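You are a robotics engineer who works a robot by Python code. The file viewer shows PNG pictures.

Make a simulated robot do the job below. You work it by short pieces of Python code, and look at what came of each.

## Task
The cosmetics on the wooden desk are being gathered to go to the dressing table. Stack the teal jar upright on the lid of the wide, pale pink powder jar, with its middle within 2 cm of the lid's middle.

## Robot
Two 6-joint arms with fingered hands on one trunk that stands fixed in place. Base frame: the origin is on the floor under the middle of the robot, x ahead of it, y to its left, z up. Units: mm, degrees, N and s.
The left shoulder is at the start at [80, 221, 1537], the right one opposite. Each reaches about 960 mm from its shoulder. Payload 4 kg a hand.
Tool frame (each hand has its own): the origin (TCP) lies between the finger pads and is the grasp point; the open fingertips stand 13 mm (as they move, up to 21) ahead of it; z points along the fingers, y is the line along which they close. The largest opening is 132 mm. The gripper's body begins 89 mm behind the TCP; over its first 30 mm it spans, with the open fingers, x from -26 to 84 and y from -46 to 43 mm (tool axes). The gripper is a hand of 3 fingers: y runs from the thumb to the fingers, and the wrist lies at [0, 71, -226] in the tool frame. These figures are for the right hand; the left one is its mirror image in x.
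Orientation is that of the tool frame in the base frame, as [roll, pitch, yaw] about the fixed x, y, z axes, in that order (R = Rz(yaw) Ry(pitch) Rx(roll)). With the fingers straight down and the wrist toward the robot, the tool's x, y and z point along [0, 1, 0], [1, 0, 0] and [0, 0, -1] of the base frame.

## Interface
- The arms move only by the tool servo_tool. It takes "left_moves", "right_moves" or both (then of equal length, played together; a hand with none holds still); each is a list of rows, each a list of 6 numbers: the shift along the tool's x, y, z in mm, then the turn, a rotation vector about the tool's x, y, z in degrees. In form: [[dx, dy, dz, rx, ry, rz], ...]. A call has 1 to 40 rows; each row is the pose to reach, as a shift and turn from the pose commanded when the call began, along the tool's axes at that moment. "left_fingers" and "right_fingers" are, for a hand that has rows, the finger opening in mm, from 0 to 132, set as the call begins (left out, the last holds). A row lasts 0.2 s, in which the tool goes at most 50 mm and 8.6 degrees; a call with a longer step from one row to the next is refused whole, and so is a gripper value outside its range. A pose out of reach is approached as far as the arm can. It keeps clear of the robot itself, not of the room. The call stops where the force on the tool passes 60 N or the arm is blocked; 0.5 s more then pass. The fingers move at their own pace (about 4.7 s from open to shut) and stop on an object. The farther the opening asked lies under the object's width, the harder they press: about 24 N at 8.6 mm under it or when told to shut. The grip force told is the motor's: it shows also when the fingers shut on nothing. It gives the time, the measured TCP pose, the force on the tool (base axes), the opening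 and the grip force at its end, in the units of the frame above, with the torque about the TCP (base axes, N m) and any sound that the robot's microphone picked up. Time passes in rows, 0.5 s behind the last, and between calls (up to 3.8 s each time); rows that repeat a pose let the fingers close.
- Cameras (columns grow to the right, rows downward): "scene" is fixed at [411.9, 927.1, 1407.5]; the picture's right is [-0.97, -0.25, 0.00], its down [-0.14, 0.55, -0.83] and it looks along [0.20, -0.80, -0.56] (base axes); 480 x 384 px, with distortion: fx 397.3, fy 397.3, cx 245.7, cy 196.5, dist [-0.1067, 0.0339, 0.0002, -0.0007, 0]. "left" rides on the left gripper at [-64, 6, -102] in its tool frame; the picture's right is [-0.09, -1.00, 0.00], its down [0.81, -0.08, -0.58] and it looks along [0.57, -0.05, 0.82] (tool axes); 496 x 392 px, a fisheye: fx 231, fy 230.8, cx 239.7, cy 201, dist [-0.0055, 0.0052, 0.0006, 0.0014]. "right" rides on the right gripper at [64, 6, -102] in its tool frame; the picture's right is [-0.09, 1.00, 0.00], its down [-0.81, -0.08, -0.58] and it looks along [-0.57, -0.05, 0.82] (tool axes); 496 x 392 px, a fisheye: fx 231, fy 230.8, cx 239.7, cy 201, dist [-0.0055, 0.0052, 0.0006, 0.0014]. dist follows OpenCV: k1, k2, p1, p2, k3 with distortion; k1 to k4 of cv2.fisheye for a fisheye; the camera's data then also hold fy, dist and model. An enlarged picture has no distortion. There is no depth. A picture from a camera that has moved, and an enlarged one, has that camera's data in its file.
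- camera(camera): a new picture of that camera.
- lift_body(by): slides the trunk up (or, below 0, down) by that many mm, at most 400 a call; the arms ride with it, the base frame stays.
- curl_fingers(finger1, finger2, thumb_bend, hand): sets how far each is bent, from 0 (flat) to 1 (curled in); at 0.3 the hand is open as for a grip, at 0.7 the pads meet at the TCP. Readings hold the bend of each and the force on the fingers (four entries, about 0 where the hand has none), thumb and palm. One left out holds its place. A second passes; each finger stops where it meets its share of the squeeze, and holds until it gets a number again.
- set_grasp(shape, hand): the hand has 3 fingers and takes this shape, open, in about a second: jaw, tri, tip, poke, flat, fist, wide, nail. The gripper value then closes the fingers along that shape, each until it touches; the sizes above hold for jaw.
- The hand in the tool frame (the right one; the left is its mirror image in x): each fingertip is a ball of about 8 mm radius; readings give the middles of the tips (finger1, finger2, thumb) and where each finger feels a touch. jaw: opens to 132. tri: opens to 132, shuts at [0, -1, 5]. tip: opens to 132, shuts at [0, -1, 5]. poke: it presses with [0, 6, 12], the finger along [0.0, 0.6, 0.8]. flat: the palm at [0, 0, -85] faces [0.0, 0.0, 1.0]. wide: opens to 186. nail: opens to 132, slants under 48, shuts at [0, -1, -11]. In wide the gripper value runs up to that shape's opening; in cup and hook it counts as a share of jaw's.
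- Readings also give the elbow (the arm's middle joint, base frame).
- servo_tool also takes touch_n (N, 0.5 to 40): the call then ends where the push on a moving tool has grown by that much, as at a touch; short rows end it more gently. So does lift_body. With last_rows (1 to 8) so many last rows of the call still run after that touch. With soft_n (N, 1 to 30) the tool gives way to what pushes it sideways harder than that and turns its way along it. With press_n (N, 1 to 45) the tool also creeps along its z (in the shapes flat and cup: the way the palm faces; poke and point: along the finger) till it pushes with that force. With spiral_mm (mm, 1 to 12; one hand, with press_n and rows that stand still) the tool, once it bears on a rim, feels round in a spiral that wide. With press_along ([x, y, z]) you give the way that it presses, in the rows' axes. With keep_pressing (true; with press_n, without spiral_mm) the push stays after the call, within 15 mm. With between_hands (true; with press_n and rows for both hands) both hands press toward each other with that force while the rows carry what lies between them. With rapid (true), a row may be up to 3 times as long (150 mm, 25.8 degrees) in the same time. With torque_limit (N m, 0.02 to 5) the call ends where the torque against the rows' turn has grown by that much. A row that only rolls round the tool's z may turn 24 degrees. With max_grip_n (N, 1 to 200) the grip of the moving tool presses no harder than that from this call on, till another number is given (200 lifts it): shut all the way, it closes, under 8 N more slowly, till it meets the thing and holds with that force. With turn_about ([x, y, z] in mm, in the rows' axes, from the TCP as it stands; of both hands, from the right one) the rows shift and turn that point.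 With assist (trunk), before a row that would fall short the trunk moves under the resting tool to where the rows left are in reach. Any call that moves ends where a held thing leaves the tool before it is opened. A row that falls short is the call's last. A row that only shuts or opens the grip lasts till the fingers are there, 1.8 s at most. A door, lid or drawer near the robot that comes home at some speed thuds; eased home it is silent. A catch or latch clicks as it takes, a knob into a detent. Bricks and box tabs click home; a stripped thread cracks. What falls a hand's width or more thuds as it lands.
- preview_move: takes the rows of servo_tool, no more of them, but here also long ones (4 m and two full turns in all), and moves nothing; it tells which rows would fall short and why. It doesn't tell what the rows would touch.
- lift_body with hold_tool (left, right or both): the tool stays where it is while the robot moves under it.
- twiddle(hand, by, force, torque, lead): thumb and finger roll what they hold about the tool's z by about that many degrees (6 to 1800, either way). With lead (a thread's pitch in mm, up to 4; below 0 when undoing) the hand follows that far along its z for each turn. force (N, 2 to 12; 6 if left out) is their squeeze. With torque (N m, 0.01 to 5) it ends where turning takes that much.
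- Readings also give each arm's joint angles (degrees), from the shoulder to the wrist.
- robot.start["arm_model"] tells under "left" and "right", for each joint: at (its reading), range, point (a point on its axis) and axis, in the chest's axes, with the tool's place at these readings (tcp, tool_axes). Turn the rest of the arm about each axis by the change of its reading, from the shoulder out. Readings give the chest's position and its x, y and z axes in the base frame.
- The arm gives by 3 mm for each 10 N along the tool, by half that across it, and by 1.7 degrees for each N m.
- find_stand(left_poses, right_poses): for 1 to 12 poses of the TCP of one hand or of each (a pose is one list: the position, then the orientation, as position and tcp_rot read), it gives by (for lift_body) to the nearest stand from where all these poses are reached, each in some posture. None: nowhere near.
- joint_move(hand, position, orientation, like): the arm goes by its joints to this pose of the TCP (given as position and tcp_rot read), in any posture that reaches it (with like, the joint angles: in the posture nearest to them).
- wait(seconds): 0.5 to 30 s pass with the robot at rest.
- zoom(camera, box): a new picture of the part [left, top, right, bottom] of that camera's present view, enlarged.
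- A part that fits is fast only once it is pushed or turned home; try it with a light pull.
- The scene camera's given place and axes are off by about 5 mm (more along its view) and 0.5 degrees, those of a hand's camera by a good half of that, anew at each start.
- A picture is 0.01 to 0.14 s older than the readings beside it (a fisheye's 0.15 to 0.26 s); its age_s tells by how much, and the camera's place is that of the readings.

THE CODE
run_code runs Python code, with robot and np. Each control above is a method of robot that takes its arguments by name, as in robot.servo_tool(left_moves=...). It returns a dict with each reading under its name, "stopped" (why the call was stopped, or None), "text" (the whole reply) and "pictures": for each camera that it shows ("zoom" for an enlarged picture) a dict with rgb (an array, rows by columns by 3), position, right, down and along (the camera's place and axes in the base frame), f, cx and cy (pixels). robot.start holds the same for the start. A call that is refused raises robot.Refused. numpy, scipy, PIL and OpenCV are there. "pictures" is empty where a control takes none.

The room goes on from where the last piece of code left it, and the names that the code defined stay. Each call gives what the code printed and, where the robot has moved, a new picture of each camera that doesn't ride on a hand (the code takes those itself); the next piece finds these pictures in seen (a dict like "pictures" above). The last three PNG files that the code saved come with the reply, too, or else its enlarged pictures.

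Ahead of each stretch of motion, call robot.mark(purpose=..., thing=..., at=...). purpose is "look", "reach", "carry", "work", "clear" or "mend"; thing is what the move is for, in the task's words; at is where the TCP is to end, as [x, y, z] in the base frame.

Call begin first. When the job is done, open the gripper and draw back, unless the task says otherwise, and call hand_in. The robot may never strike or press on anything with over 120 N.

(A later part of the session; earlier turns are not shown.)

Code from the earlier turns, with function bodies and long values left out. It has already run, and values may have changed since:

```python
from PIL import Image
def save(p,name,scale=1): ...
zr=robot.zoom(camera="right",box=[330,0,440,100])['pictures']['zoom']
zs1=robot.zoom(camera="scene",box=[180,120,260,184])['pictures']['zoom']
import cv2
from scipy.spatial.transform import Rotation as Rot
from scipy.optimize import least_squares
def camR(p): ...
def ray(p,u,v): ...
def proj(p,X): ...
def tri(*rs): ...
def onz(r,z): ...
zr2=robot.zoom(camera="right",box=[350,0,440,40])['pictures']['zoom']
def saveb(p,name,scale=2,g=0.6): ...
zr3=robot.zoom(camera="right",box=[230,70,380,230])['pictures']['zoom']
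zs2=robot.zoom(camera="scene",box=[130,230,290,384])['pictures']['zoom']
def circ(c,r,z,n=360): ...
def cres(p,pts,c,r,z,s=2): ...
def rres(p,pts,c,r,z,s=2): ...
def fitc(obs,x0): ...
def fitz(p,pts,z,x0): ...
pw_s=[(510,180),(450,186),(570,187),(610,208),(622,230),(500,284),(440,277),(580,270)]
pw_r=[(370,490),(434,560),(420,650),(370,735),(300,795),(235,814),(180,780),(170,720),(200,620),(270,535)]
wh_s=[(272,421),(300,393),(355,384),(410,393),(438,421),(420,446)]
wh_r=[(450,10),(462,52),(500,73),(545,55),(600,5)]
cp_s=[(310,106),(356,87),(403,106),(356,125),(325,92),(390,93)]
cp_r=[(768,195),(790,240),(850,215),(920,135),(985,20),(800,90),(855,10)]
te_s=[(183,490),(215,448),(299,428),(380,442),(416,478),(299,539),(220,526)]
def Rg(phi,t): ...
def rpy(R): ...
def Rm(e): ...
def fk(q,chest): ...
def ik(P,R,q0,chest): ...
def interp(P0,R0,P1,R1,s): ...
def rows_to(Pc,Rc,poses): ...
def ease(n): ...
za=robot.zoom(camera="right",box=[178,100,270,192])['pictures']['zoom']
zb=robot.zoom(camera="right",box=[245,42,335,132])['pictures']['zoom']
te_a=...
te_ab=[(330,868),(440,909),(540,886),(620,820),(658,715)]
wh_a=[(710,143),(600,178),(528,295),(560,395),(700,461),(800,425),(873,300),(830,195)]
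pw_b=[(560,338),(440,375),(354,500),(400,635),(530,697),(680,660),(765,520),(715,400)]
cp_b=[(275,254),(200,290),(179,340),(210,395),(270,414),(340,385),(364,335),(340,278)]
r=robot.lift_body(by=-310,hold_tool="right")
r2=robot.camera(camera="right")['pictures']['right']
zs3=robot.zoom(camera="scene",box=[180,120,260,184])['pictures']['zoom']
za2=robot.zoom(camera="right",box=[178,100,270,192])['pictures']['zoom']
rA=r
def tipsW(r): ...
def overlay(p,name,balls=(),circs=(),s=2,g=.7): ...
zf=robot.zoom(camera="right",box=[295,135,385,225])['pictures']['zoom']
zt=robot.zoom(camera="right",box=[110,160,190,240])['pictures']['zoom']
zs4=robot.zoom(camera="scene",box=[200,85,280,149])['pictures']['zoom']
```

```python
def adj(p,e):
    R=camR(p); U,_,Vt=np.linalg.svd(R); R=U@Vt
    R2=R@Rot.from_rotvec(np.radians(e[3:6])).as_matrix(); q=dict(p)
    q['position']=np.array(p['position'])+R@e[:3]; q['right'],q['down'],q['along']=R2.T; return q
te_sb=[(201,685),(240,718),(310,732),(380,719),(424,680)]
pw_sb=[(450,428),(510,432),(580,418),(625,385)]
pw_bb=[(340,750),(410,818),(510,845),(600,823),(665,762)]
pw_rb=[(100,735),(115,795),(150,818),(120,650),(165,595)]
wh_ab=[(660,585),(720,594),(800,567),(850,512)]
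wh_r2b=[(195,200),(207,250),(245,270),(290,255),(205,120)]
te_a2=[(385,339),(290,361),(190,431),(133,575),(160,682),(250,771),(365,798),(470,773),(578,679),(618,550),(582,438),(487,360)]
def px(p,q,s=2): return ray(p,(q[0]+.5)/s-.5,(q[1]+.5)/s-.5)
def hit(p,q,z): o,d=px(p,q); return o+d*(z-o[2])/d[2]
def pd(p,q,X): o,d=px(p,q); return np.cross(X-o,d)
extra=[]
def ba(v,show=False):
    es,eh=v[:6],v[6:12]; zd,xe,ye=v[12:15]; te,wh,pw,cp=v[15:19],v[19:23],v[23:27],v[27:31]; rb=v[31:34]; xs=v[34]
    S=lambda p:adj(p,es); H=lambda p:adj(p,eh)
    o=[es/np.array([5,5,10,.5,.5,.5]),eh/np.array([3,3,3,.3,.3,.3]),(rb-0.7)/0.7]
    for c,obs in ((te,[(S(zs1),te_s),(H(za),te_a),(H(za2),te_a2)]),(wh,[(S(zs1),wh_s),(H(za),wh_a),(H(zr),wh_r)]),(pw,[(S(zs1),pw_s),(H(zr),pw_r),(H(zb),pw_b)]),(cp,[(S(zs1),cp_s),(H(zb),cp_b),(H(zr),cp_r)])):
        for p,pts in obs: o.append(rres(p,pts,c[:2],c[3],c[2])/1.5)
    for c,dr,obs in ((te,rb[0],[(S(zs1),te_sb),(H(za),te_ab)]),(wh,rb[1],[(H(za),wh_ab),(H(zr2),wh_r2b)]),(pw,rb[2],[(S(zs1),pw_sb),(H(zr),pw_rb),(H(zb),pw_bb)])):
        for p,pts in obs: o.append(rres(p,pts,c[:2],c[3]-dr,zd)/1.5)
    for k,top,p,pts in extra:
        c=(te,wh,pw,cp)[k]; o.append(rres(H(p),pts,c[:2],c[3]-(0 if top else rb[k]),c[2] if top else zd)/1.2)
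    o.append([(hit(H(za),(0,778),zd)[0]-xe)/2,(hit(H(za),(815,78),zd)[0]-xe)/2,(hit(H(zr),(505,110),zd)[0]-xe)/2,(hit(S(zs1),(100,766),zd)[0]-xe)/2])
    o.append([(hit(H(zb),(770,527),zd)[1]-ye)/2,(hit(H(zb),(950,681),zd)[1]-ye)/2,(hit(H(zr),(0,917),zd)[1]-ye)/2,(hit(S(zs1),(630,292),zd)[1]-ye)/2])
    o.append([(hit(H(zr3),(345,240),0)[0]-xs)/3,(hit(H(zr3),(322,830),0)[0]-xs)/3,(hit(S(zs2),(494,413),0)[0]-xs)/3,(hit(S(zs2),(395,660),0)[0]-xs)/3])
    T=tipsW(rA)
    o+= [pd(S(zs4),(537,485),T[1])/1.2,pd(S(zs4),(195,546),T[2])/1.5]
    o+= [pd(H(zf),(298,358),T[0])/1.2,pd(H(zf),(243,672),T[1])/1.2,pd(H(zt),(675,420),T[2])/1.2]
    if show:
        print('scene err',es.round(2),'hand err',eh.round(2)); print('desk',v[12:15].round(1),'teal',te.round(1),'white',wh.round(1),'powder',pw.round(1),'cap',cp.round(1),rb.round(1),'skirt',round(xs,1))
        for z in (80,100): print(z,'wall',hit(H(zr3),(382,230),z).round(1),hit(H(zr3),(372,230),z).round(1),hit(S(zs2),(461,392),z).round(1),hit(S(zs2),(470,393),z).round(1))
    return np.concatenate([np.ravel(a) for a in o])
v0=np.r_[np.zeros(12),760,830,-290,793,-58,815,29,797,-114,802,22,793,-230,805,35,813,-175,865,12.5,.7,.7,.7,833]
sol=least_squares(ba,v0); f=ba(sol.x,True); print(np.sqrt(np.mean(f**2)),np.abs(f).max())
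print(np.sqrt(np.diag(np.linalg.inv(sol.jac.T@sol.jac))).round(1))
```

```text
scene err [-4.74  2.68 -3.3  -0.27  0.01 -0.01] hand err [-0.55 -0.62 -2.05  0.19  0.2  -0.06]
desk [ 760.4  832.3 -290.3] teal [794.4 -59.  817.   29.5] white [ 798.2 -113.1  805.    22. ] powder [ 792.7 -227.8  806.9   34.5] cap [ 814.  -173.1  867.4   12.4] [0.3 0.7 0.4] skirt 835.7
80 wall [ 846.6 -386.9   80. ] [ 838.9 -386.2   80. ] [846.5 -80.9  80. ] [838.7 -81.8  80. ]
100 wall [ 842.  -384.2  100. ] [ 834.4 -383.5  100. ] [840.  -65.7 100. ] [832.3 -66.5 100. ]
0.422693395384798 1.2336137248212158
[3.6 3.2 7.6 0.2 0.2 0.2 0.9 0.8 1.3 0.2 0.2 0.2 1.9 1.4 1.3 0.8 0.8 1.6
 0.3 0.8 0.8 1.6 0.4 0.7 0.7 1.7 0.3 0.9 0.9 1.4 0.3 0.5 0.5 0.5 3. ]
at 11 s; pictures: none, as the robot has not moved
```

```python
eh=sol.x[6:12]; es=sol.x[:6]
PA=np.array(rA['right_position']); RAm=Rm(rA['right_tcp_rot'])
def toolpt(p,q,x):
    o,d=px(adj(p,eh),q); o=RAm.T@(o-PA); d=RAm.T@d; return (o+d*(x-o[0])/d[0]).round(1)
print('f1 distal',toolpt(zf,(642,358),21),'f1 mid',toolpt(r2,(798,407),23),'thumb mid',toolpt(r2,(187,497),12),'thumb distal',toolpt(r2,(278,415),9))
def spheres(w):
    d=(w-75.4)/2; S=[]
    for x,sg in ((12,1),(-12,1),(0,-1)):
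        ch=[(46.5+d,5.5,8.3),(53+d*.85,-12,9.5),(56+d*.55,-40,11.5),(30,-85,13)]
        for a,b in zip(ch[:-1],ch[1:]):
            for s in np.linspace(0,1,5):
                y,z,rr=np.array(a)*(1-s)+np.array(b)*s; S.append((x,sg*y,z,rr))
    S+=[(72,6,-102,22),(0,0,-125,45),(0,71,-226,60)]
    return np.array(S)
def cyl(P,c,r,top):
    dr=np.hypot(P[:,0]-c[0],P[:,1]-c[1])-r; dz=P[:,2]-top
    return np.where((dr<0)&(dz<0),np.maximum(dr,dz),np.hypot(np.maximum(dr,0),np.maximum(dz,0)))
def clear(P,R,w):
    S=spheres(w); W=np.array(P)+S[:,:3]@R.T; rr=S[:,3]
    return {k:round(float(np.min(v-rr)),1) for k,v in dict(wall=843-W[:,0],desk=W[:,2]-760.4,teal=cyl(W,(794.4,-59),29.5,817),white=cyl(W,(798.2,-113.1),22,805),cap=cyl(W,(814,-173),12.4,867.4),bottle=cyl(W,(814,-173),18,826),powder=cyl(W,(792.7,-227.8),34.5,807)).items()}
for t in (45,55):
  for phi in (40,45,50,55):
    R=Rg(phi,t); G=np.array([794.4,-59,790])-5.5*R[:,2]; print(t,phi,clear(G,R,75.4),clear(G,R,70), ik(G,R,rA['right_joint angles'],np.array(rA['chest position']))[0].round())
for phi in (0,-10,-20,-30):
    R=Rg(phi,50); G=np.array([792.7,-227.8,837])-5.5*R[:,2]; print(phi,clear(G,R,74))
```

```text
f1 distal [ 21.   54.8 -15.8] f1 mid [ 23.   54.5 -50. ] thumb mid [ 12.  -58.3 -51. ] thumb distal [  9.  -49.1 -20.7]
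45 40 {'wall': 10.4, 'desk': 12.8, 'teal': 8.7, 'white': -0.2, 'cap': 64.0, 'bottle': 58.4, 'powder': 86.8} {'wall': 12.1, 'desk': 12.8, 'teal': 6.0, 'white': -0.7, 'cap': 64.9, 'bottle': 59.3, 'powder': 88.5} [-21.  34.   0.  65. -14. -43. 139.]
45 45 {'wall': 7.4, 'desk': 12.8, 'teal': 8.7, 'white': 3.9, 'cap': 67.6, 'bottle': 62.0, 'powder': 89.5} {'wall': 9.3, 'desk': 12.8, 'teal': 6.0, 'white': 3.2, 'cap': 68.3, 'bottle': 62.7, 'powder': 91.1} [-22.  36.   0.  62. -22. -44. 148.]
45 50 {'wall': 4.7, 'desk': 12.8, 'teal': 8.7, 'white': 8.0, 'cap': 71.5, 'bottle': 65.9, 'powder': 92.6} {'wall': 6.7, 'desk': 12.8, 'teal': 6.0, 'white': 7.1, 'cap': 71.9, 'bottle': 66.3, 'powder': 93.9} [-23.  38.   0.  58. -29. -45. 157.]
45 55 {'wall': 2.2, 'desk': 12.8, 'teal': 8.7, 'white': 12.0, 'cap': 75.5, 'bottle': 69.9, 'powder': 96.0} {'wall': 4.4, 'desk': 12.8, 'teal': 6.0, 'white': 10.9, 'cap': 75.6, 'bottle': 70.0, 'powder': 97.0} [-24.  41.   0.  53. -35. -46. 166.]
55 40 {'wall': 10.4, 'desk': 11.5, 'teal': 8.7, 'white': 1.4, 'cap': 65.5, 'bottle': 59.9, 'powder': 88.0} {'wall': 12.1, 'desk': 11.5, 'teal': 6.0, 'white': 0.9, 'cap': 66.4, 'bottle': 60.8, 'powder': 89.7} [-24.  31.   0.  64. -28. -36. 146.]
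55 45 {'wall': 7.4, 'desk': 11.5, 'teal': 8.7, 'white': 5.5, 'cap': 69.2, 'bottle': 63.6, 'powder': 90.9} {'wall': 9.3, 'desk': 11.5, 'teal': 6.0, 'white': 4.7, 'cap': 69.8, 'bottle': 64.2, 'powder': 92.4} [-25.  34.   0.  60. -37. -38. 156.]
55 50 {'wall': 4.7, 'desk': 11.5, 'teal': 8.7, 'white': 9.5, 'cap': 73.1, 'bottle': 67.5, 'powder': 94.1} {'wall': 6.7, 'desk': 11.5, 'teal': 6.0, 'white': 8.6, 'cap': 73.5, 'bottle': 67.9, 'powder': 95.3} [-26.  37.   0.  55. -44. -40. 165.]
55 55 {'wall': 2.2, 'desk': 11.5, 'teal': 8.7, 'white': 13.5, 'cap': 77.1, 'bottle': 71.5, 'powder': 97.5} {'wall': 4.4, 'desk': 11.5, 'teal': 6.0, 'white': 12.4, 'cap': 77.2, 'bottle': 71.6, 'powder': 98.5} [-27.  40.   0.  48. -51. -43. 174.]
0 {'wall': 34.3, 'desk': 59.1, 'teal': 83.8, 'white': 48.7, 'cap': 2.4, 'bottle': 3.8, 'powder': 15.7}
-10 {'wall': 26.5, 'desk': 59.1, 'teal': 87.8, 'white': 50.1, 'cap': 10.1, 'bottle': 8.6, 'powder': 15.7}
-20 {'wall': 19.1, 'desk': 59.1, 'teal': 91.2, 'white': 53.4, 'cap': 18.1, 'bottle': 15.2, 'powder': 15.7}
-30 {'wall': 12.4, 'desk': 59.1, 'teal': 95.6, 'white': 58.1, 'cap': 26.0, 'bottle': 22.5, 'powder': 15.7}
at 11 s; pictures: none, as the robot has not moved
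```

```python
RG=Rg(47,50); G=np.array([794.4,-59,791.])-4.5*RG[:,2]
B=G-55*RG[:,2]
Pc=np.array([704.5,-36.5,951.5]); Rc=Rg(38,45)
def bez(pts,s):
    pts=[np.array(p,float) for p in pts]
    while len(pts)>1: pts=[a*(1-s)+b*s for a,b in zip(pts[:-1],pts[1:])]
    return pts[0]
ps=[(bez([Pc,B-45*RG[:,2],B],s),Rg(38+9*s,45+5*s)) for s in ease(8)]
rows=rows_to(Pc,Rc,ps); pv=robot.preview_move(right_moves=rows)['text']; print(pv,G,B)
assert 'every row' in pv
robot.mark(purpose="reach",thing="teal jar",at=[float(a) for a in G.round()])
def brief(r): print(r['stopped'],{k:v for k,v in r.items() if k.startswith('right') or k=='t' or 'sound' in k})
rB=robot.servo_tool(right_moves=rows,right_fingers=72); brief(rB)
r3=robot.camera(camera="right")['pictures']['right']
V=sol.x
def models(V): return [circ(c[:2],c[3],z) for c in (V[15:19],V[19:23],V[23:27]) for z in (c[2],V[12])]+[circ(V[27:29],V[30],V[29])]
overlay(adj(r3,eh),'r.png',tipsW(rB),models(V))
zc=robot.zoom(camera="right",box=[170,65,330,225])['pictures']['zoom']; saveb(zc,'zc.png',2,.7)
zs5=robot.zoom(camera="scene",box=[175,120,265,192])['pictures']['zoom']; overlay(adj(zs5,es),'zs.png',tipsW(rB),models(V))
print(r3['position'], r3['position']-Rm(rB['right_tcp_rot'])@[63.3,5.4,-102])
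```

```text
every row is in reach
right fingertips at the last pose, as now bent (base frame): [[737.0, -66.0, 835.0], [727.0, -55.0, 817.0], [799.0, 4.0, 828.0]] [792.04901526 -56.47887752 793.89254424] [763.31475729 -25.66515837 829.24586278]
None {'t': 12.9, 'right_position': [761.9, -24.4, 829.7], 'right_tcp_rot': [179.8, -49.9, -46.7], 'right_ft_force': [1.1, -0.9, -0.2], 'right_ft_torque': [0.0, -0.02, 0.0], 'right_grip_width': 71.9, 'right_grip_force': 0.0, 'right_shape': 'jaw', 'right_bend': [0.48, 0.48, 0.49], 'right_finger forces': [0.1, 0.0, 0.0, 0.0, 0.0, 0.0], 'right_fingertips': [[11.4, 43.9, 6.1], [-12.2, 44.6, 5.7], [-0.3, -45.2, 3.5]], 'right_joint angles': [-28.1, 33.1, 0.0, 70.5, -31.1, -50.5, 153.7], 'right_elbow': [289.8, -113.0, 935.6], "right joints allow a turn about the tool's z of": [10.0, -120.0]}
[734.3  -3.4 942.9] [763.52640888 -27.05971027 828.76812394]
at 13 s; pictures: scene, r.png, zc.png, zs.png
```

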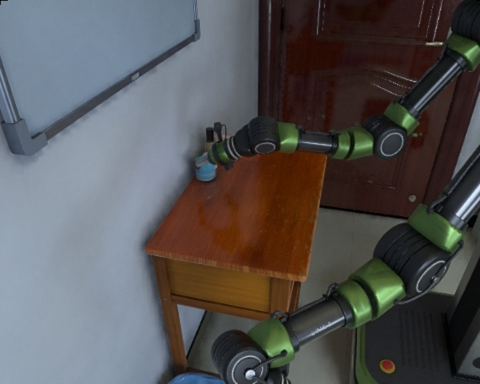

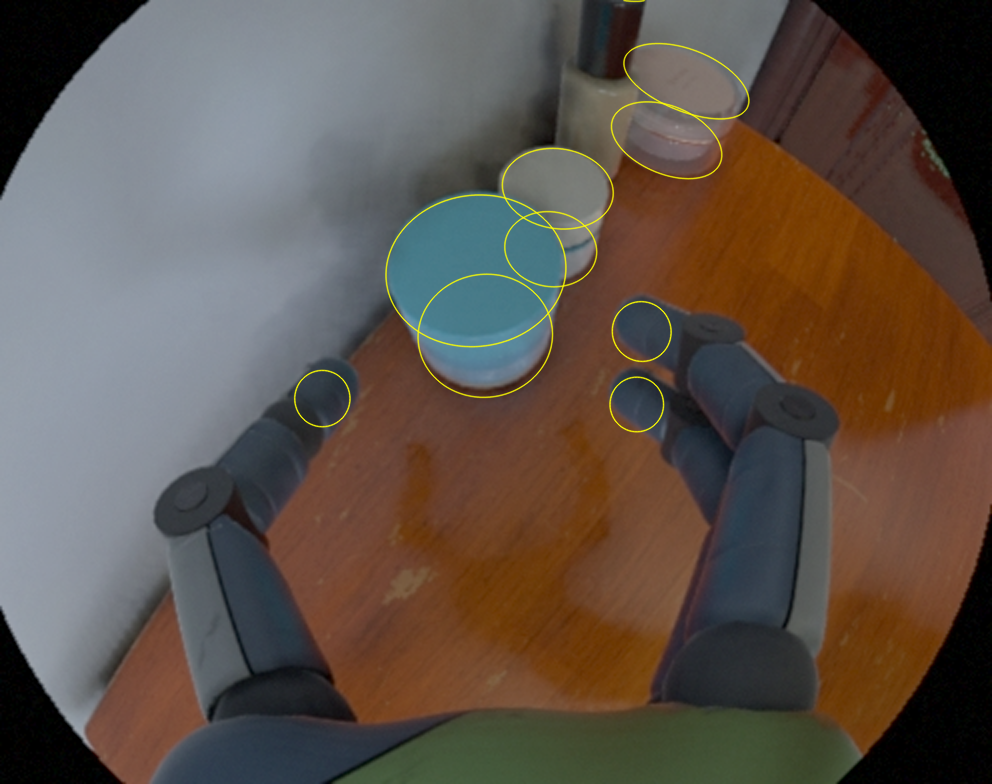

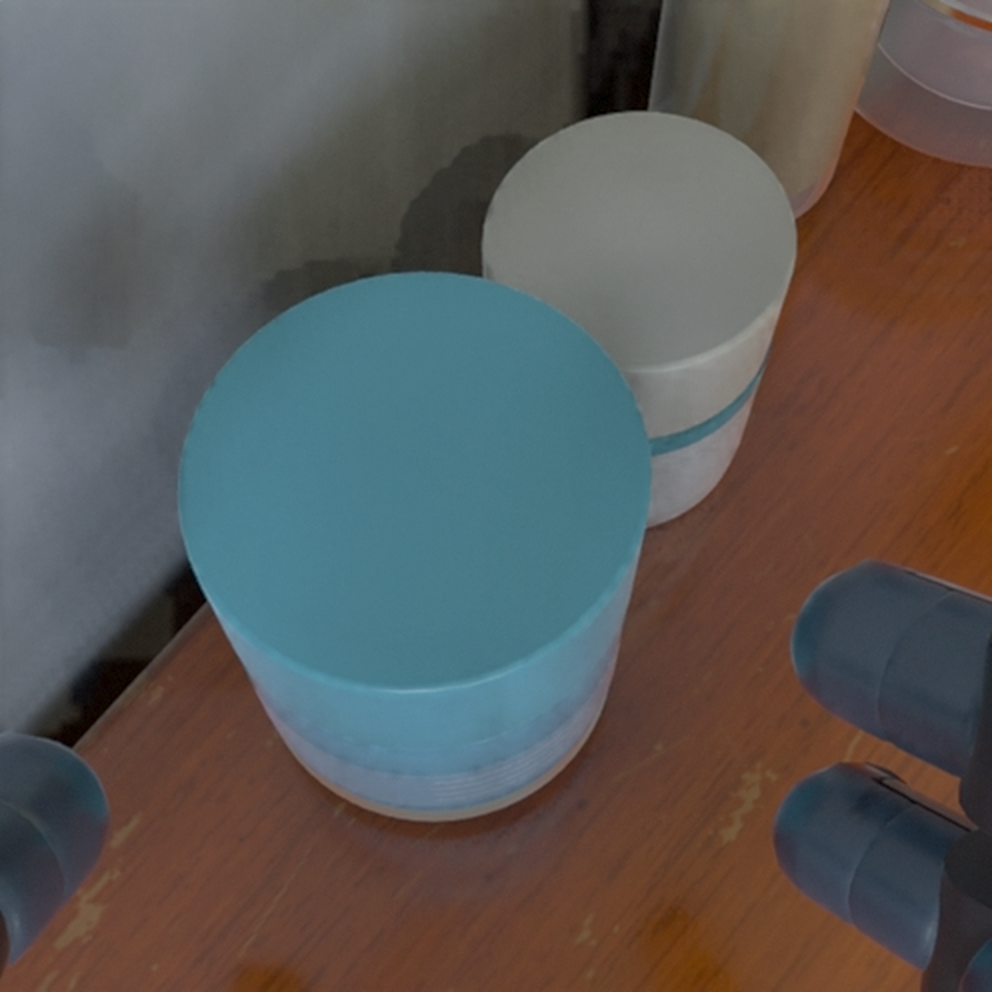

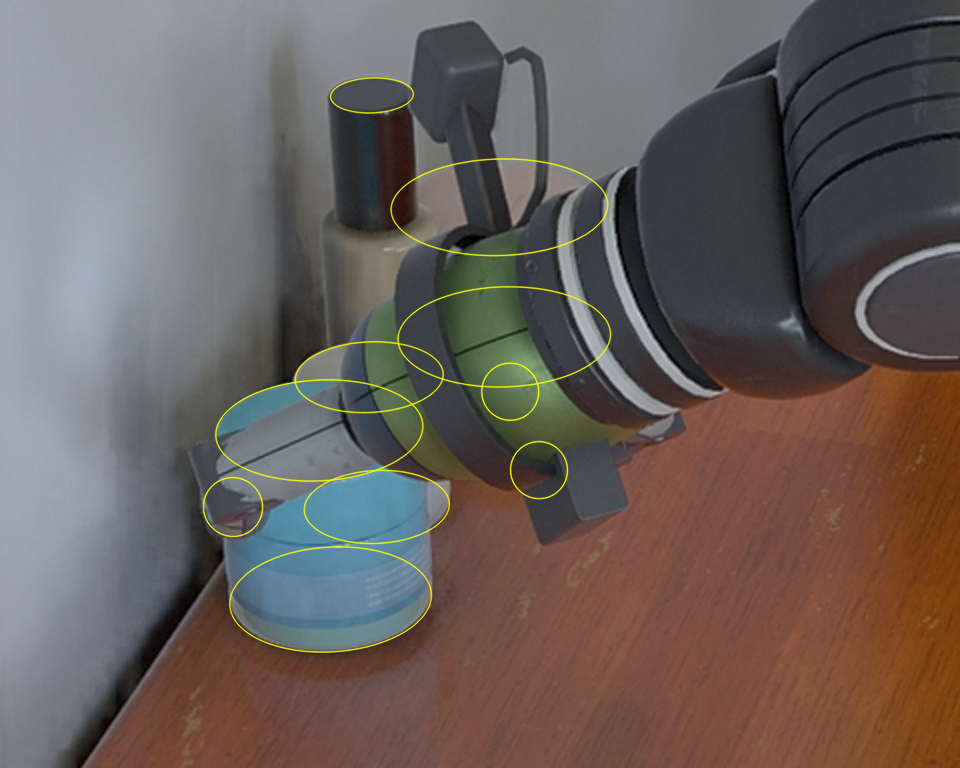

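```python
te_c=[(425,271),(310,298),(220,373),(180,485),(215,600),(300,668),(410,690),(520,666),(615,585),(651,475),(615,370),(520,293)]
te_cb=[(305,772),(360,808),(435,822),(515,802),(585,742)]
wh_c=[(645,111),(545,140),(483,240),(660,369),(740,336),(796,240),(750,150)]
for z in (815,817,819): print(z,fitz(adj(zc,eh),te_c,z,[794,-59,29])[0])
print('bottom',fitz(adj(zc,eh),te_cb,760.4,[794,-59,29])[0],'white',fitz(adj(zc,eh),wh_c,805,[794,-113,22])[0])
extra[:]=[(0,True,zc,te_c),(0,False,zc,te_cb),(1,True,zc,wh_c)]
sol=least_squares(ba,sol.x); f=ba(sol.x,True); V=sol.x; eh=V[6:12]; es=V[:6]; print(np.sqrt(np.mean(f**2)))
r4=robot.camera(camera="right")['pictures']['right']; print(r4['position'],zc['position'])
overlay(adj(r4,eh),'r.png',tipsW(rB),models(V))
```

```text
815 [796.2 -61.1  29.1]
817 [795.3 -60.3  28.6]
819 [794.3 -59.4  28.2]
bottom [797.1 -61.5  29.7] white [ 799.5 -113.    21.4]
scene err [-5.19  1.61 -0.43 -0.29  0.01 -0.04] hand err [-0.3   0.23 -1.67  0.46  0.13 -0.01]
desk [ 760.6  832.9 -290.6] teal [794.9 -59.7 817.   29.1] white [ 798.8 -113.1  805.3   21.7] powder [ 793.  -228.   807.2   34.5] cap [ 814.4 -173.4  867.6   12.5] [0.6 0.6 0.5] skirt 835.5
80 wall [ 846.5 -383.7   80. ] [ 838.7 -383.    80. ] [847.1 -82.6  80. ] [839.2 -83.5  80. ]
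100 wall [ 841.8 -381.1  100. ] [ 834.3 -380.3  100. ] [840.6 -67.4 100. ] [832.8 -68.2 100. ]
0.5061019543416537
[734.3  -3.4 942.9] [734.3  -3.4 942.9]
at 13 s; pictures: r.png
```

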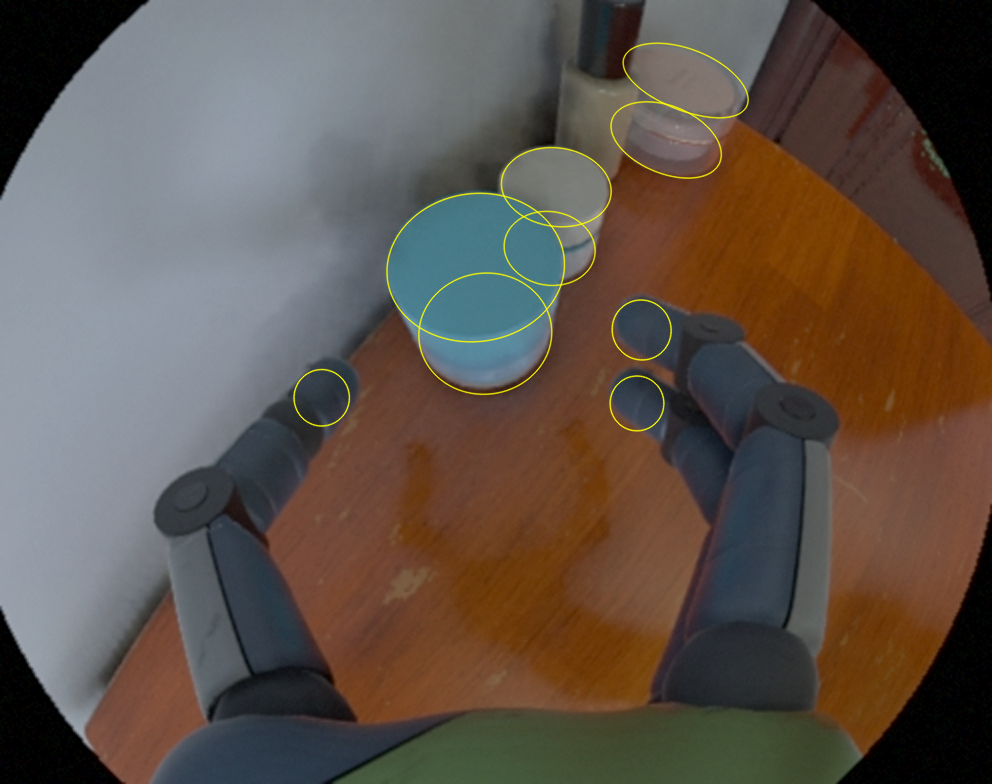

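```python
G2=G+np.array([1.4,-1.0,-0.5])
ps=[(B+(G2-B)*s,RG) for s in ease(6)]
rG=robot.servo_tool(right_moves=rows_to(B,RG,ps),touch_n=5); brief(rG)
r5=robot.camera(camera="right")['pictures']['right']; overlay(adj(r5,eh),'r.png',tipsW(rG),models(V))
zs6=robot.zoom(camera="scene",box=[175,120,265,192])['pictures']['zoom']; overlay(adj(zs6,es),'zs.png',tipsW(rG),[])
print(tipsW(rG).round(1))
```

```text
None {'t': 15.6, 'right_position': [792.3, -58.1, 793.0], 'right_tcp_rot': [179.8, -49.9, -46.6], 'right_ft_force': [-1.0, -0.2, 0.3], 'right_ft_torque': [-0.01, -0.01, -0.02], 'right_grip_width': 71.9, 'right_grip_force': 0.1, 'right_shape': 'jaw', 'right_bend': [0.48, 0.48, 0.49], 'right_finger forces': [0.1, 0.1, 0.1, 0.1, 0.0, 0.0], 'right_fingertips': [[11.4, 43.9, 6.1], [-12.2, 44.6, 5.7], [-0.3, -45.2, 3.5]], 'right_joint angles': [-23.9, 35.1, 0.0, 61.0, -30.8, -41.9, 154.2], 'right_elbow': [307.9, -121.7, 942.7], "right joints allow a turn about the tool's z of": [10.0, -90.0]}
[[768.6 -96.9 797.9]
 [757.4 -86.1 780.1]
 [826.9 -28.9 790.4]]
at 16 s; pictures: scene, r.png, zs.png
```

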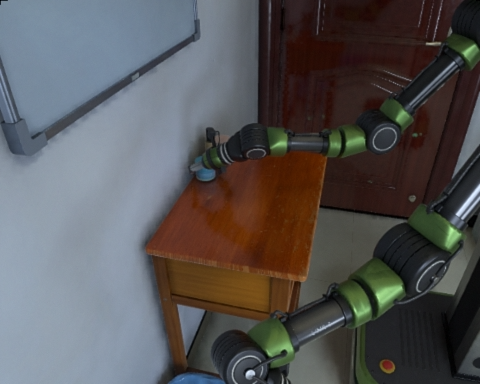

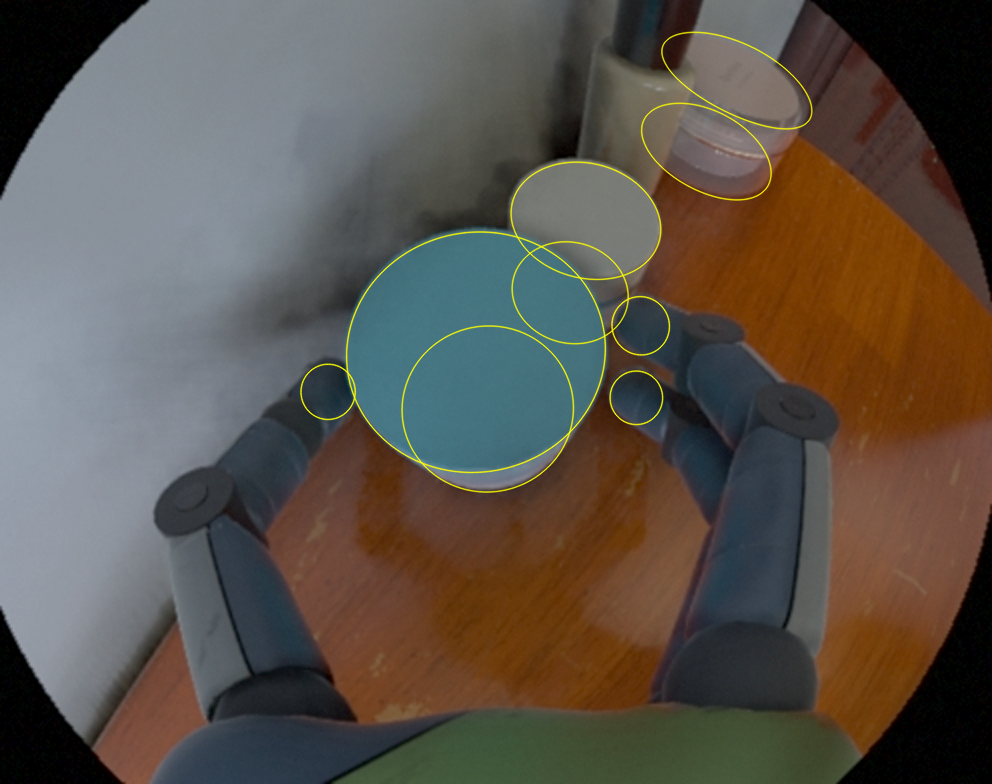

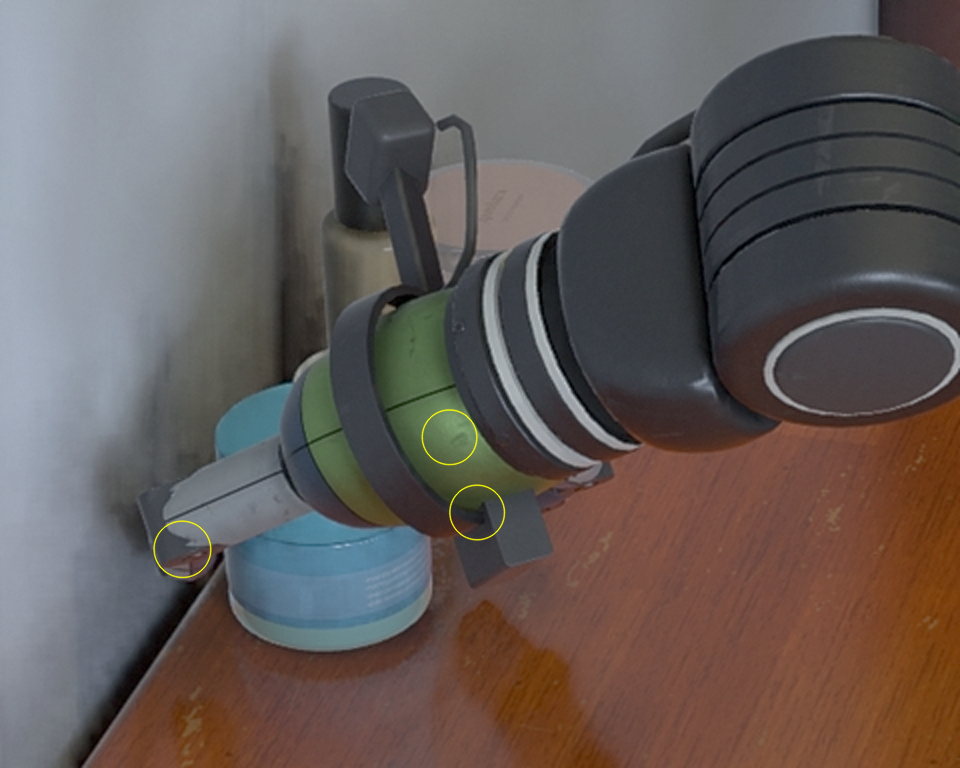

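```python
rH=robot.servo_tool(right_moves=[[0]*6],right_fingers=45,max_grip_n=15); brief(rH)
r6=robot.camera(camera="right")['pictures']['right']; overlay(adj(r6,eh),'r.png',tipsW(rH),models(V))
zs7=robot.zoom(camera="scene",box=[175,120,265,192])['pictures']['zoom']; overlay(adj(zs7,es),'zs.png',[],models(V)[:2])
print(tipsW(rH).round(1))
```

```text
None {'t': 16.8, 'right_position': [792.5, -58.1, 792.7], 'right_tcp_rot': [179.8, -49.9, -46.6], 'right_ft_force': [0.1, 0.5, -0.2], 'right_mean force': [0.13, -0.18, -0.1], 'right_ft_torque': [0.0, -0.01, -0.01], 'right_grip_width': 52.3, 'right_grip_force': 15.2, 'right_shape': 'jaw', 'right_bend': [0.54, 0.54, 0.54], 'right_finger forces': [6.3, 7.4, 0.0, 0.0, 14.1, 0.0], 'right_fingertips': [[11.2, 35.0, 4.6], [-11.8, 34.3, 4.6], [-0.5, -34.2, 4.1]], 'right_touch': [[9.8, 28.3, 4.4], [-11.9, 30.2, 5.0], [-0.3, -28.4, 3.8]], 'right_joint angles': [-23.9, 35.1, 0.0, 61.0, -30.8, -41.9, 154.1], 'right_elbow': [307.9, -121.7, 942.7], "right joints allow a turn about the tool's z of": [10.0, -90.0]}
[[774.4 -89.9 798.4]
 [764.7 -78.6 780.8]
 [819.3 -36.7 789.6]]
at 17 s; pictures: scene, r.png, zs.png
```

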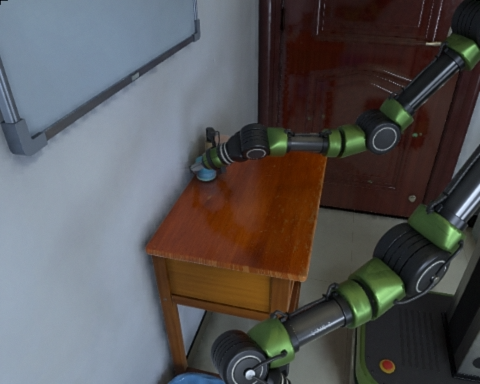

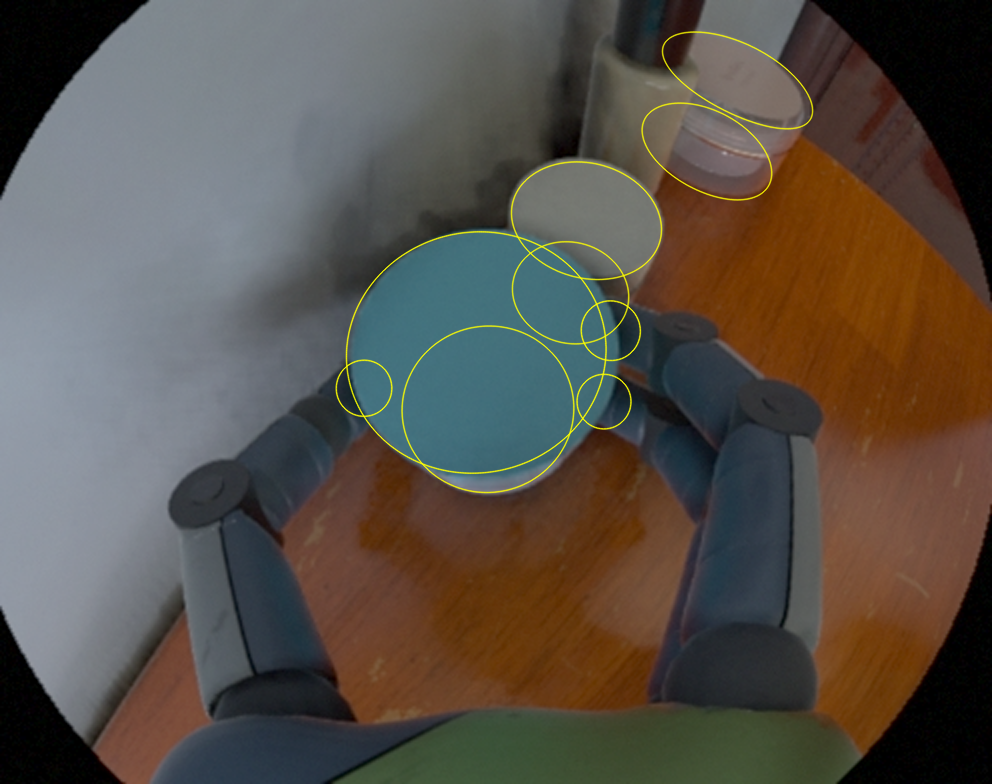

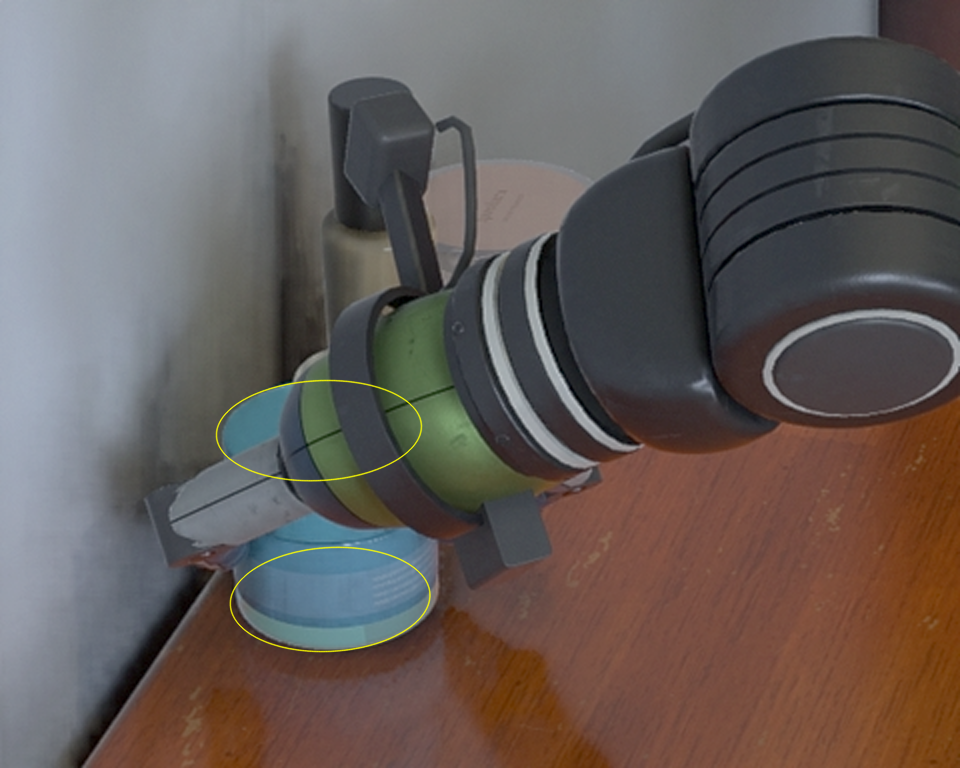

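```python
off=RG.T@(np.array([793.6,-60.0,761.0])-G2)   # middle of the jar's base in the tool frame
RP=Rg(-17,50)
J0=G2+RG@off; J1=np.array([792.5,-228.5,824.])
ctrl=[J0,J0+[-8,6,60],[715,-110,850],[715,-235,850],J1+[-8,-4,16],J1]
ps=[];Rp=RG;Pp=G2
for s in ease(20):
    J=bez(ctrl,s); u=np.clip((s-.1)/.8,0,1); u=0.5*u+0.5*(3*u*u-2*u**3); R=Rg(47-64*u,50); P=J-R@off; ps.append((P,R))
    rim=np.vstack([circ(J[:2],29.3,J[2],72),circ(J[:2],29.3,J[2]+30,72)])
    c=clear(P,R,54); 
    print(J.round(),'step',round(np.linalg.norm(P-Pp),1),round(np.degrees(Rot.from_matrix(Rp.T@R).magnitude()),1),'jar:',[round(cyl(rim,*a).min(),1) for a in (((798.8,-113.1),22,805.3),((814.4,-173.4),12.5,868),((814.4,-173.4),18,826),((793,-228),34.5,807.2))],'hand:',{k:c[k] for k in ('wall','white','cap','bottle')}); Rp=R;Pp=P
rows=rows_to(G2,RG,ps); print(robot.preview_move(right_moves=rows)['text']); C=ps[-1][0]; print(off,C)
```

```text
[792. -60. 769.] step 8.5 0.0 jar: [np.float64(2.6), np.float64(74.2), np.float64(68.7), np.float64(104.6)] hand: {'wall': 13.8, 'white': 3.4, 'cap': 71.3, 'bottle': 65.7}
[789. -61. 779.] step 10.2 0.0 jar: [np.float64(2.2), np.float64(73.9), np.float64(68.4), np.float64(103.7)] hand: {'wall': 17.0, 'white': 9.5, 'cap': 71.9, 'bottle': 66.3}
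[784. -64. 789.] step 11.8 0.2 jar: [np.float64(0.4), np.float64(72.1), np.float64(66.6), np.float64(100.8)] hand: {'wall': 22.0, 'white': 18.8, 'cap': 71.5, 'bottle': 65.9}
[777. -70. 800.] step 13.6 2.2 jar: [np.float64(-2.7), np.float64(68.5), np.float64(63.0), np.float64(95.5)] hand: {'wall': 29.5, 'white': 26.6, 'cap': 69.1, 'bottle': 64.4}
[770. -79. 809.] step 15.5 3.1 jar: [np.float64(4.1), np.float64(63.1), np.float64(57.6), np.float64(87.5)] hand: {'wall': 38.6, 'white': 33.9, 'cap': 65.4, 'bottle': 63.1}
[762. -91. 818.] step 17.4 4.0 jar: [np.float64(13.1), np.float64(56.3), np.float64(50.8), np.float64(77.8)] hand: {'wall': 48.6, 'white': 43.5, 'cap': 60.9, 'bottle': 62.3}
[ 754. -106.  826.] step 18.9 4.8 jar: [np.float64(20.9), np.float64(48.8), np.float64(43.3), np.float64(67.0)] hand: {'wall': 58.8, 'white': 46.2, 'cap': 56.8, 'bottle': 62.4}
[ 747. -124.  832.] step 19.9 5.5 jar: [np.float64(27.2), np.float64(41.6), np.float64(36.6), np.float64(56.0)] hand: {'wall': 68.1, 'white': 50.4, 'cap': 54.0, 'bottle': 63.8}
[ 743. -143.  837.] step 20.1 6.0 jar: [np.float64(33.9), np.float64(35.7), np.float64(32.2), np.float64(46.1)] hand: {'wall': 75.8, 'white': 55.2, 'cap': 53.8, 'bottle': 66.2}
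[ 742. -162.  840.] step 19.5 6.2 jar: [np.float64(42.2), np.float64(31.8), np.float64(29.9), np.float64(38.7)] hand: {'wall': 81.1, 'white': 60.4, 'cap': 55.7, 'bottle': 64.4}
[ 743. -179.  842.] step 18.2 6.2 jar: [np.float64(50.9), np.float64(29.7), np.float64(29.0), np.float64(35.2)] hand: {'wall': 83.6, 'white': 65.6, 'cap': 49.2, 'bottle': 60.2}
[ 747. -195.  842.] step 16.4 6.0 jar: [np.float64(58.8), np.float64(28.9), np.float64(28.5), np.float64(35.0)] hand: {'wall': 79.3, 'white': 70.5, 'cap': 44.0, 'bottle': 56.5}
[ 753. -208.  841.] step 14.3 5.5 jar: [np.float64(64.9), np.float64(28.4), np.float64(27.6), np.float64(34.2)] hand: {'wall': 69.9, 'white': 74.2, 'cap': 39.6, 'bottle': 52.8}
[ 761. -218.  840.] step 12.4 4.8 jar: [np.float64(69.0), np.float64(27.6), np.float64(26.0), np.float64(32.5)] hand: {'wall': 59.5, 'white': 76.4, 'cap': 35.5, 'bottle': 48.9}
[ 769. -224.  837.] step 10.5 4.0 jar: [np.float64(71.1), np.float64(26.3), np.float64(23.7), np.float64(30.1)] hand: {'wall': 49.3, 'white': 77.0, 'cap': 31.5, 'bottle': 44.4}
[ 776. -228.  835.] step 8.8 3.1 jar: [np.float64(71.6), np.float64(24.4), np.float64(20.7), np.float64(27.4)] hand: {'wall': 40.0, 'white': 76.1, 'cap': 27.4, 'bottle': 39.8}
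[ 783. -229.  832.] step 7.2 2.2 jar: [np.float64(70.9), np.float64(22.2), np.float64(17.7), np.float64(24.5)] hand: {'wall': 32.4, 'white': 74.3, 'cap': 23.6, 'bottle': 35.2}
[ 788. -229.  829.] step 5.6 0.2 jar: [np.float64(69.7), np.float64(20.2), np.float64(15.0), np.float64(21.7)] hand: {'wall': 27.4, 'white': 71.7, 'cap': 19.6, 'bottle': 30.5}
[ 791. -229.  826.] step 4.1 0.0 jar: [np.float64(68.2), np.float64(18.6), np.float64(13.1), np.float64(19.0)] hand: {'wall': 24.3, 'white': 69.2, 'cap': 16.7, 'bottle': 26.7}
[ 792. -228.  824.] step 2.8 0.0 jar: [np.float64(66.9), np.float64(17.5), np.float64(12.0), np.float64(16.8)] hand: {'wall': 22.7, 'white': 67.1, 'cap': 15.1, 'bottle': 23.9}
every row is in reach
right fingertips at the last pose, as now bent (base frame): [[810.0, -258.0, 863.0], [795.0, -263.0, 845.0], [782.0, -195.0, 854.0]]
[-23.56274728   1.60897814  22.31286417] [ 790.16784277 -227.53051684  856.39254424]
at 17 s; pictures: scene
```

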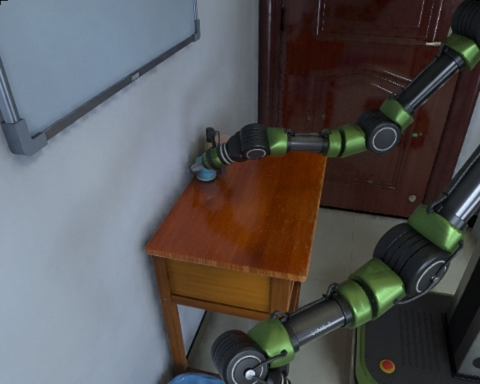

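```python
ctrl=[J0,J0+[-6,12,40],J0+[-25,15,105],[720,-140,850],[730,-240,850],J1+[-6,-3,14],J1]
ps=[];out=[]
for s in ease(21):
    J=bez(ctrl,s); u=np.clip((s-.14)/.76,0,1); u=0.5*u+0.5*(3*u*u-2*u**3); R=Rg(47-64*u,50); P=J-R@off; ps.append((P,R))
    rim=np.vstack([circ(J[:2],29.3,J[2],72),circ(J[:2],29.3,J[2]+30,72)]); c=clear(P,R,54)
    out.append([*J,*[cyl(rim,*a).min() for a in (((798.8,-113.1),22,805.3),((814.4,-173.4),12.5,868),((814.4,-173.4),18,826),((793,-228),34.5,807.2))],*[c[k] for k in ('wall','white','cap','bottle')]])
out=np.array(out); np.set_printoptions(suppress=True,linewidth=150); print(out.round())
rows=rows_to(G2,RG,ps); pv=robot.preview_move(right_moves=rows)['text']; print(pv); C=ps[-1][0]
assert 'every row' in pv and out[:,3:].min()>4 and out[3:,3:].min()>8
robot.mark(purpose="carry",thing="teal jar",at=[790,-228,840])
rC=robot.servo_tool(right_moves=rows); brief(rC)
r7=robot.camera(camera="right")['pictures']['right']; overlay(adj(r7,eh),'r.png',[],models(V)[2:]+[circ(J1[:2],29.2,J1[2]),circ(J1[:2],29.2,J1[2]+56.5)])
zs8=robot.zoom(camera="scene",box=[180,110,260,174])['pictures']['zoom']; overlay(adj(zs8,es),'zs.png',[],[circ(J1[:2],29.2,J1[2]),circ(J1[:2],29.2,J1[2]+56.5)])
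```

```text
[[ 792.  -58.  768.    4.   76.   70.  106.   13.    4.   72.   67.]
 [ 791.  -57.  776.    6.   78.   72.  108.   15.    9.   75.   69.]
 [ 788.  -56.  787.    7.   79.   73.  109.   18.   18.   77.   71.]
 [ 784.  -57.  798.    7.   79.   73.  108.   22.   28.   78.   73.]
 [ 779.  -60.  809.    7.   77.   71.  105.   28.   34.   76.   73.]
 [ 773.  -67.  820.   15.   72.   67.   99.   35.   41.   72.   73.]
 [ 767.  -78.  829.   24.   65.   59.   91.   44.   48.   65.   71.]
 [ 760.  -93.  837.   31.   55.   51.   81.   53.   56.   58.   69.]
 [ 754. -111.  842.   37.   45.   43.   69.   62.   61.   52.   68.]
 [ 750. -131.  845.   40.   35.   36.   57.   70.   62.   48.   66.]
 [ 748. -152.  847.   43.   28.   31.   47.   76.   64.   48.   66.]
 [ 748. -172.  847.   49.   25.   28.   40.   79.   67.   50.   63.]
 [ 751. -190.  846.   56.   24.   27.   38.   75.   70.   43.   58.]
 [ 756. -205.  844.   63.   25.   26.   36.   67.   74.   38.   53.]
 [ 763. -216.  841.   68.   25.   25.   34.   58.   76.   34.   49.]
 [ 770. -223.  838.   71.   25.   23.   31.   48.   77.   31.   44.]
 [ 777. -227.  835.   72.   24.   20.   28.   39.   76.   27.   40.]
 [ 783. -229.  832.   71.   22.   18.   25.   32.   74.   24.   35.]
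 [ 788. -229.  829.   70.   20.   15.   22.   27.   72.   19.   30.]
 [ 791. -229.  826.   68.   19.   13.   19.   24.   69.   17.   27.]
 [ 792. -228.  824.   67.   18.   12.   17.   23.   67.   15.   24.]]
every row is in reach
right fingertips at the last pose, as now bent (base frame): [[810.0, -258.0, 863.0], [795.0, -263.0, 845.0], [782.0, -195.0, 854.0]]
Traceback (most recent call last):
  File "code21", line 10, in <module>
    assert 'every row' in pv and out[:,3:].min()>4 and out[3:,3:].min()>8
           ^^^^^^^^^^^^^^^^^^^^^^^^^^^^^^^^^^^^^^^^^^^^^^^^^^^^^^^^^^^^^^
AssertionError
at 17 s; pictures: scene
```

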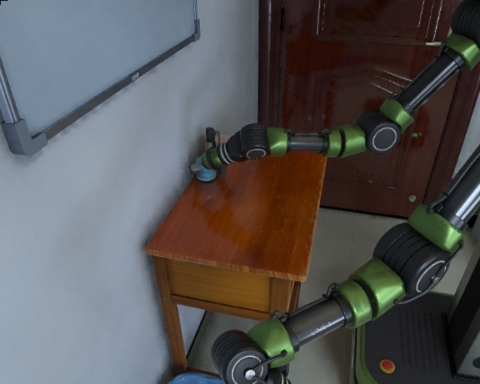

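```python
robot.mark(purpose="carry",thing="teal jar",at=[790,-228,840])
rC=robot.servo_tool(right_moves=rows); brief(rC)
r7=robot.camera(camera="right")['pictures']['right']; overlay(adj(r7,eh),'r.png',[],models(V)[2:]+[circ(J1[:2],29.2,J1[2]),circ(J1[:2],29.2,J1[2]+56.5)])
zs8=robot.zoom(camera="scene",box=[180,110,260,174])['pictures']['zoom']; overlay(adj(zs8,es),'zs.png',[],[circ(J1[:2],29.2,J1[2]),circ(J1[:2],29.2,J1[2]+56.5)])
```

```text
None {'t': 21.3, 'right_position': [788.8, -228.8, 857.9], 'right_tcp_rot': [-180.0, -50.2, 16.9], 'right_ft_force': [0.6, -0.2, -1.8], 'right_ft_torque': [0.02, 0.05, 0.01], 'right_grip_width': 52.0, 'right_grip_force': 15.0, 'right_shape': 'jaw', 'right_bend': [0.54, 0.53, 0.54], 'right_finger forces': [6.7, 7.7, 0.1, 0.1, 14.7, 0.0], 'right_fingertips': [[11.2, 35.0, 4.6], [-11.8, 35.7, 5.7], [-0.5, -32.5, 4.2]], 'right_touch': [[9.7, 29.0, 4.7], [-11.9, 30.3, 4.4], [-0.1, -27.1, 4.7]], 'right_joint angles': [12.7, 33.2, 0.0, 74.7, 58.2, -88.0, 50.0], 'right_elbow': [313.0, -274.7, 934.6], "right joints allow a turn about the tool's z of": [100.0, -230.0]}
at 21 s; pictures: scene, r.png, zs.png
```

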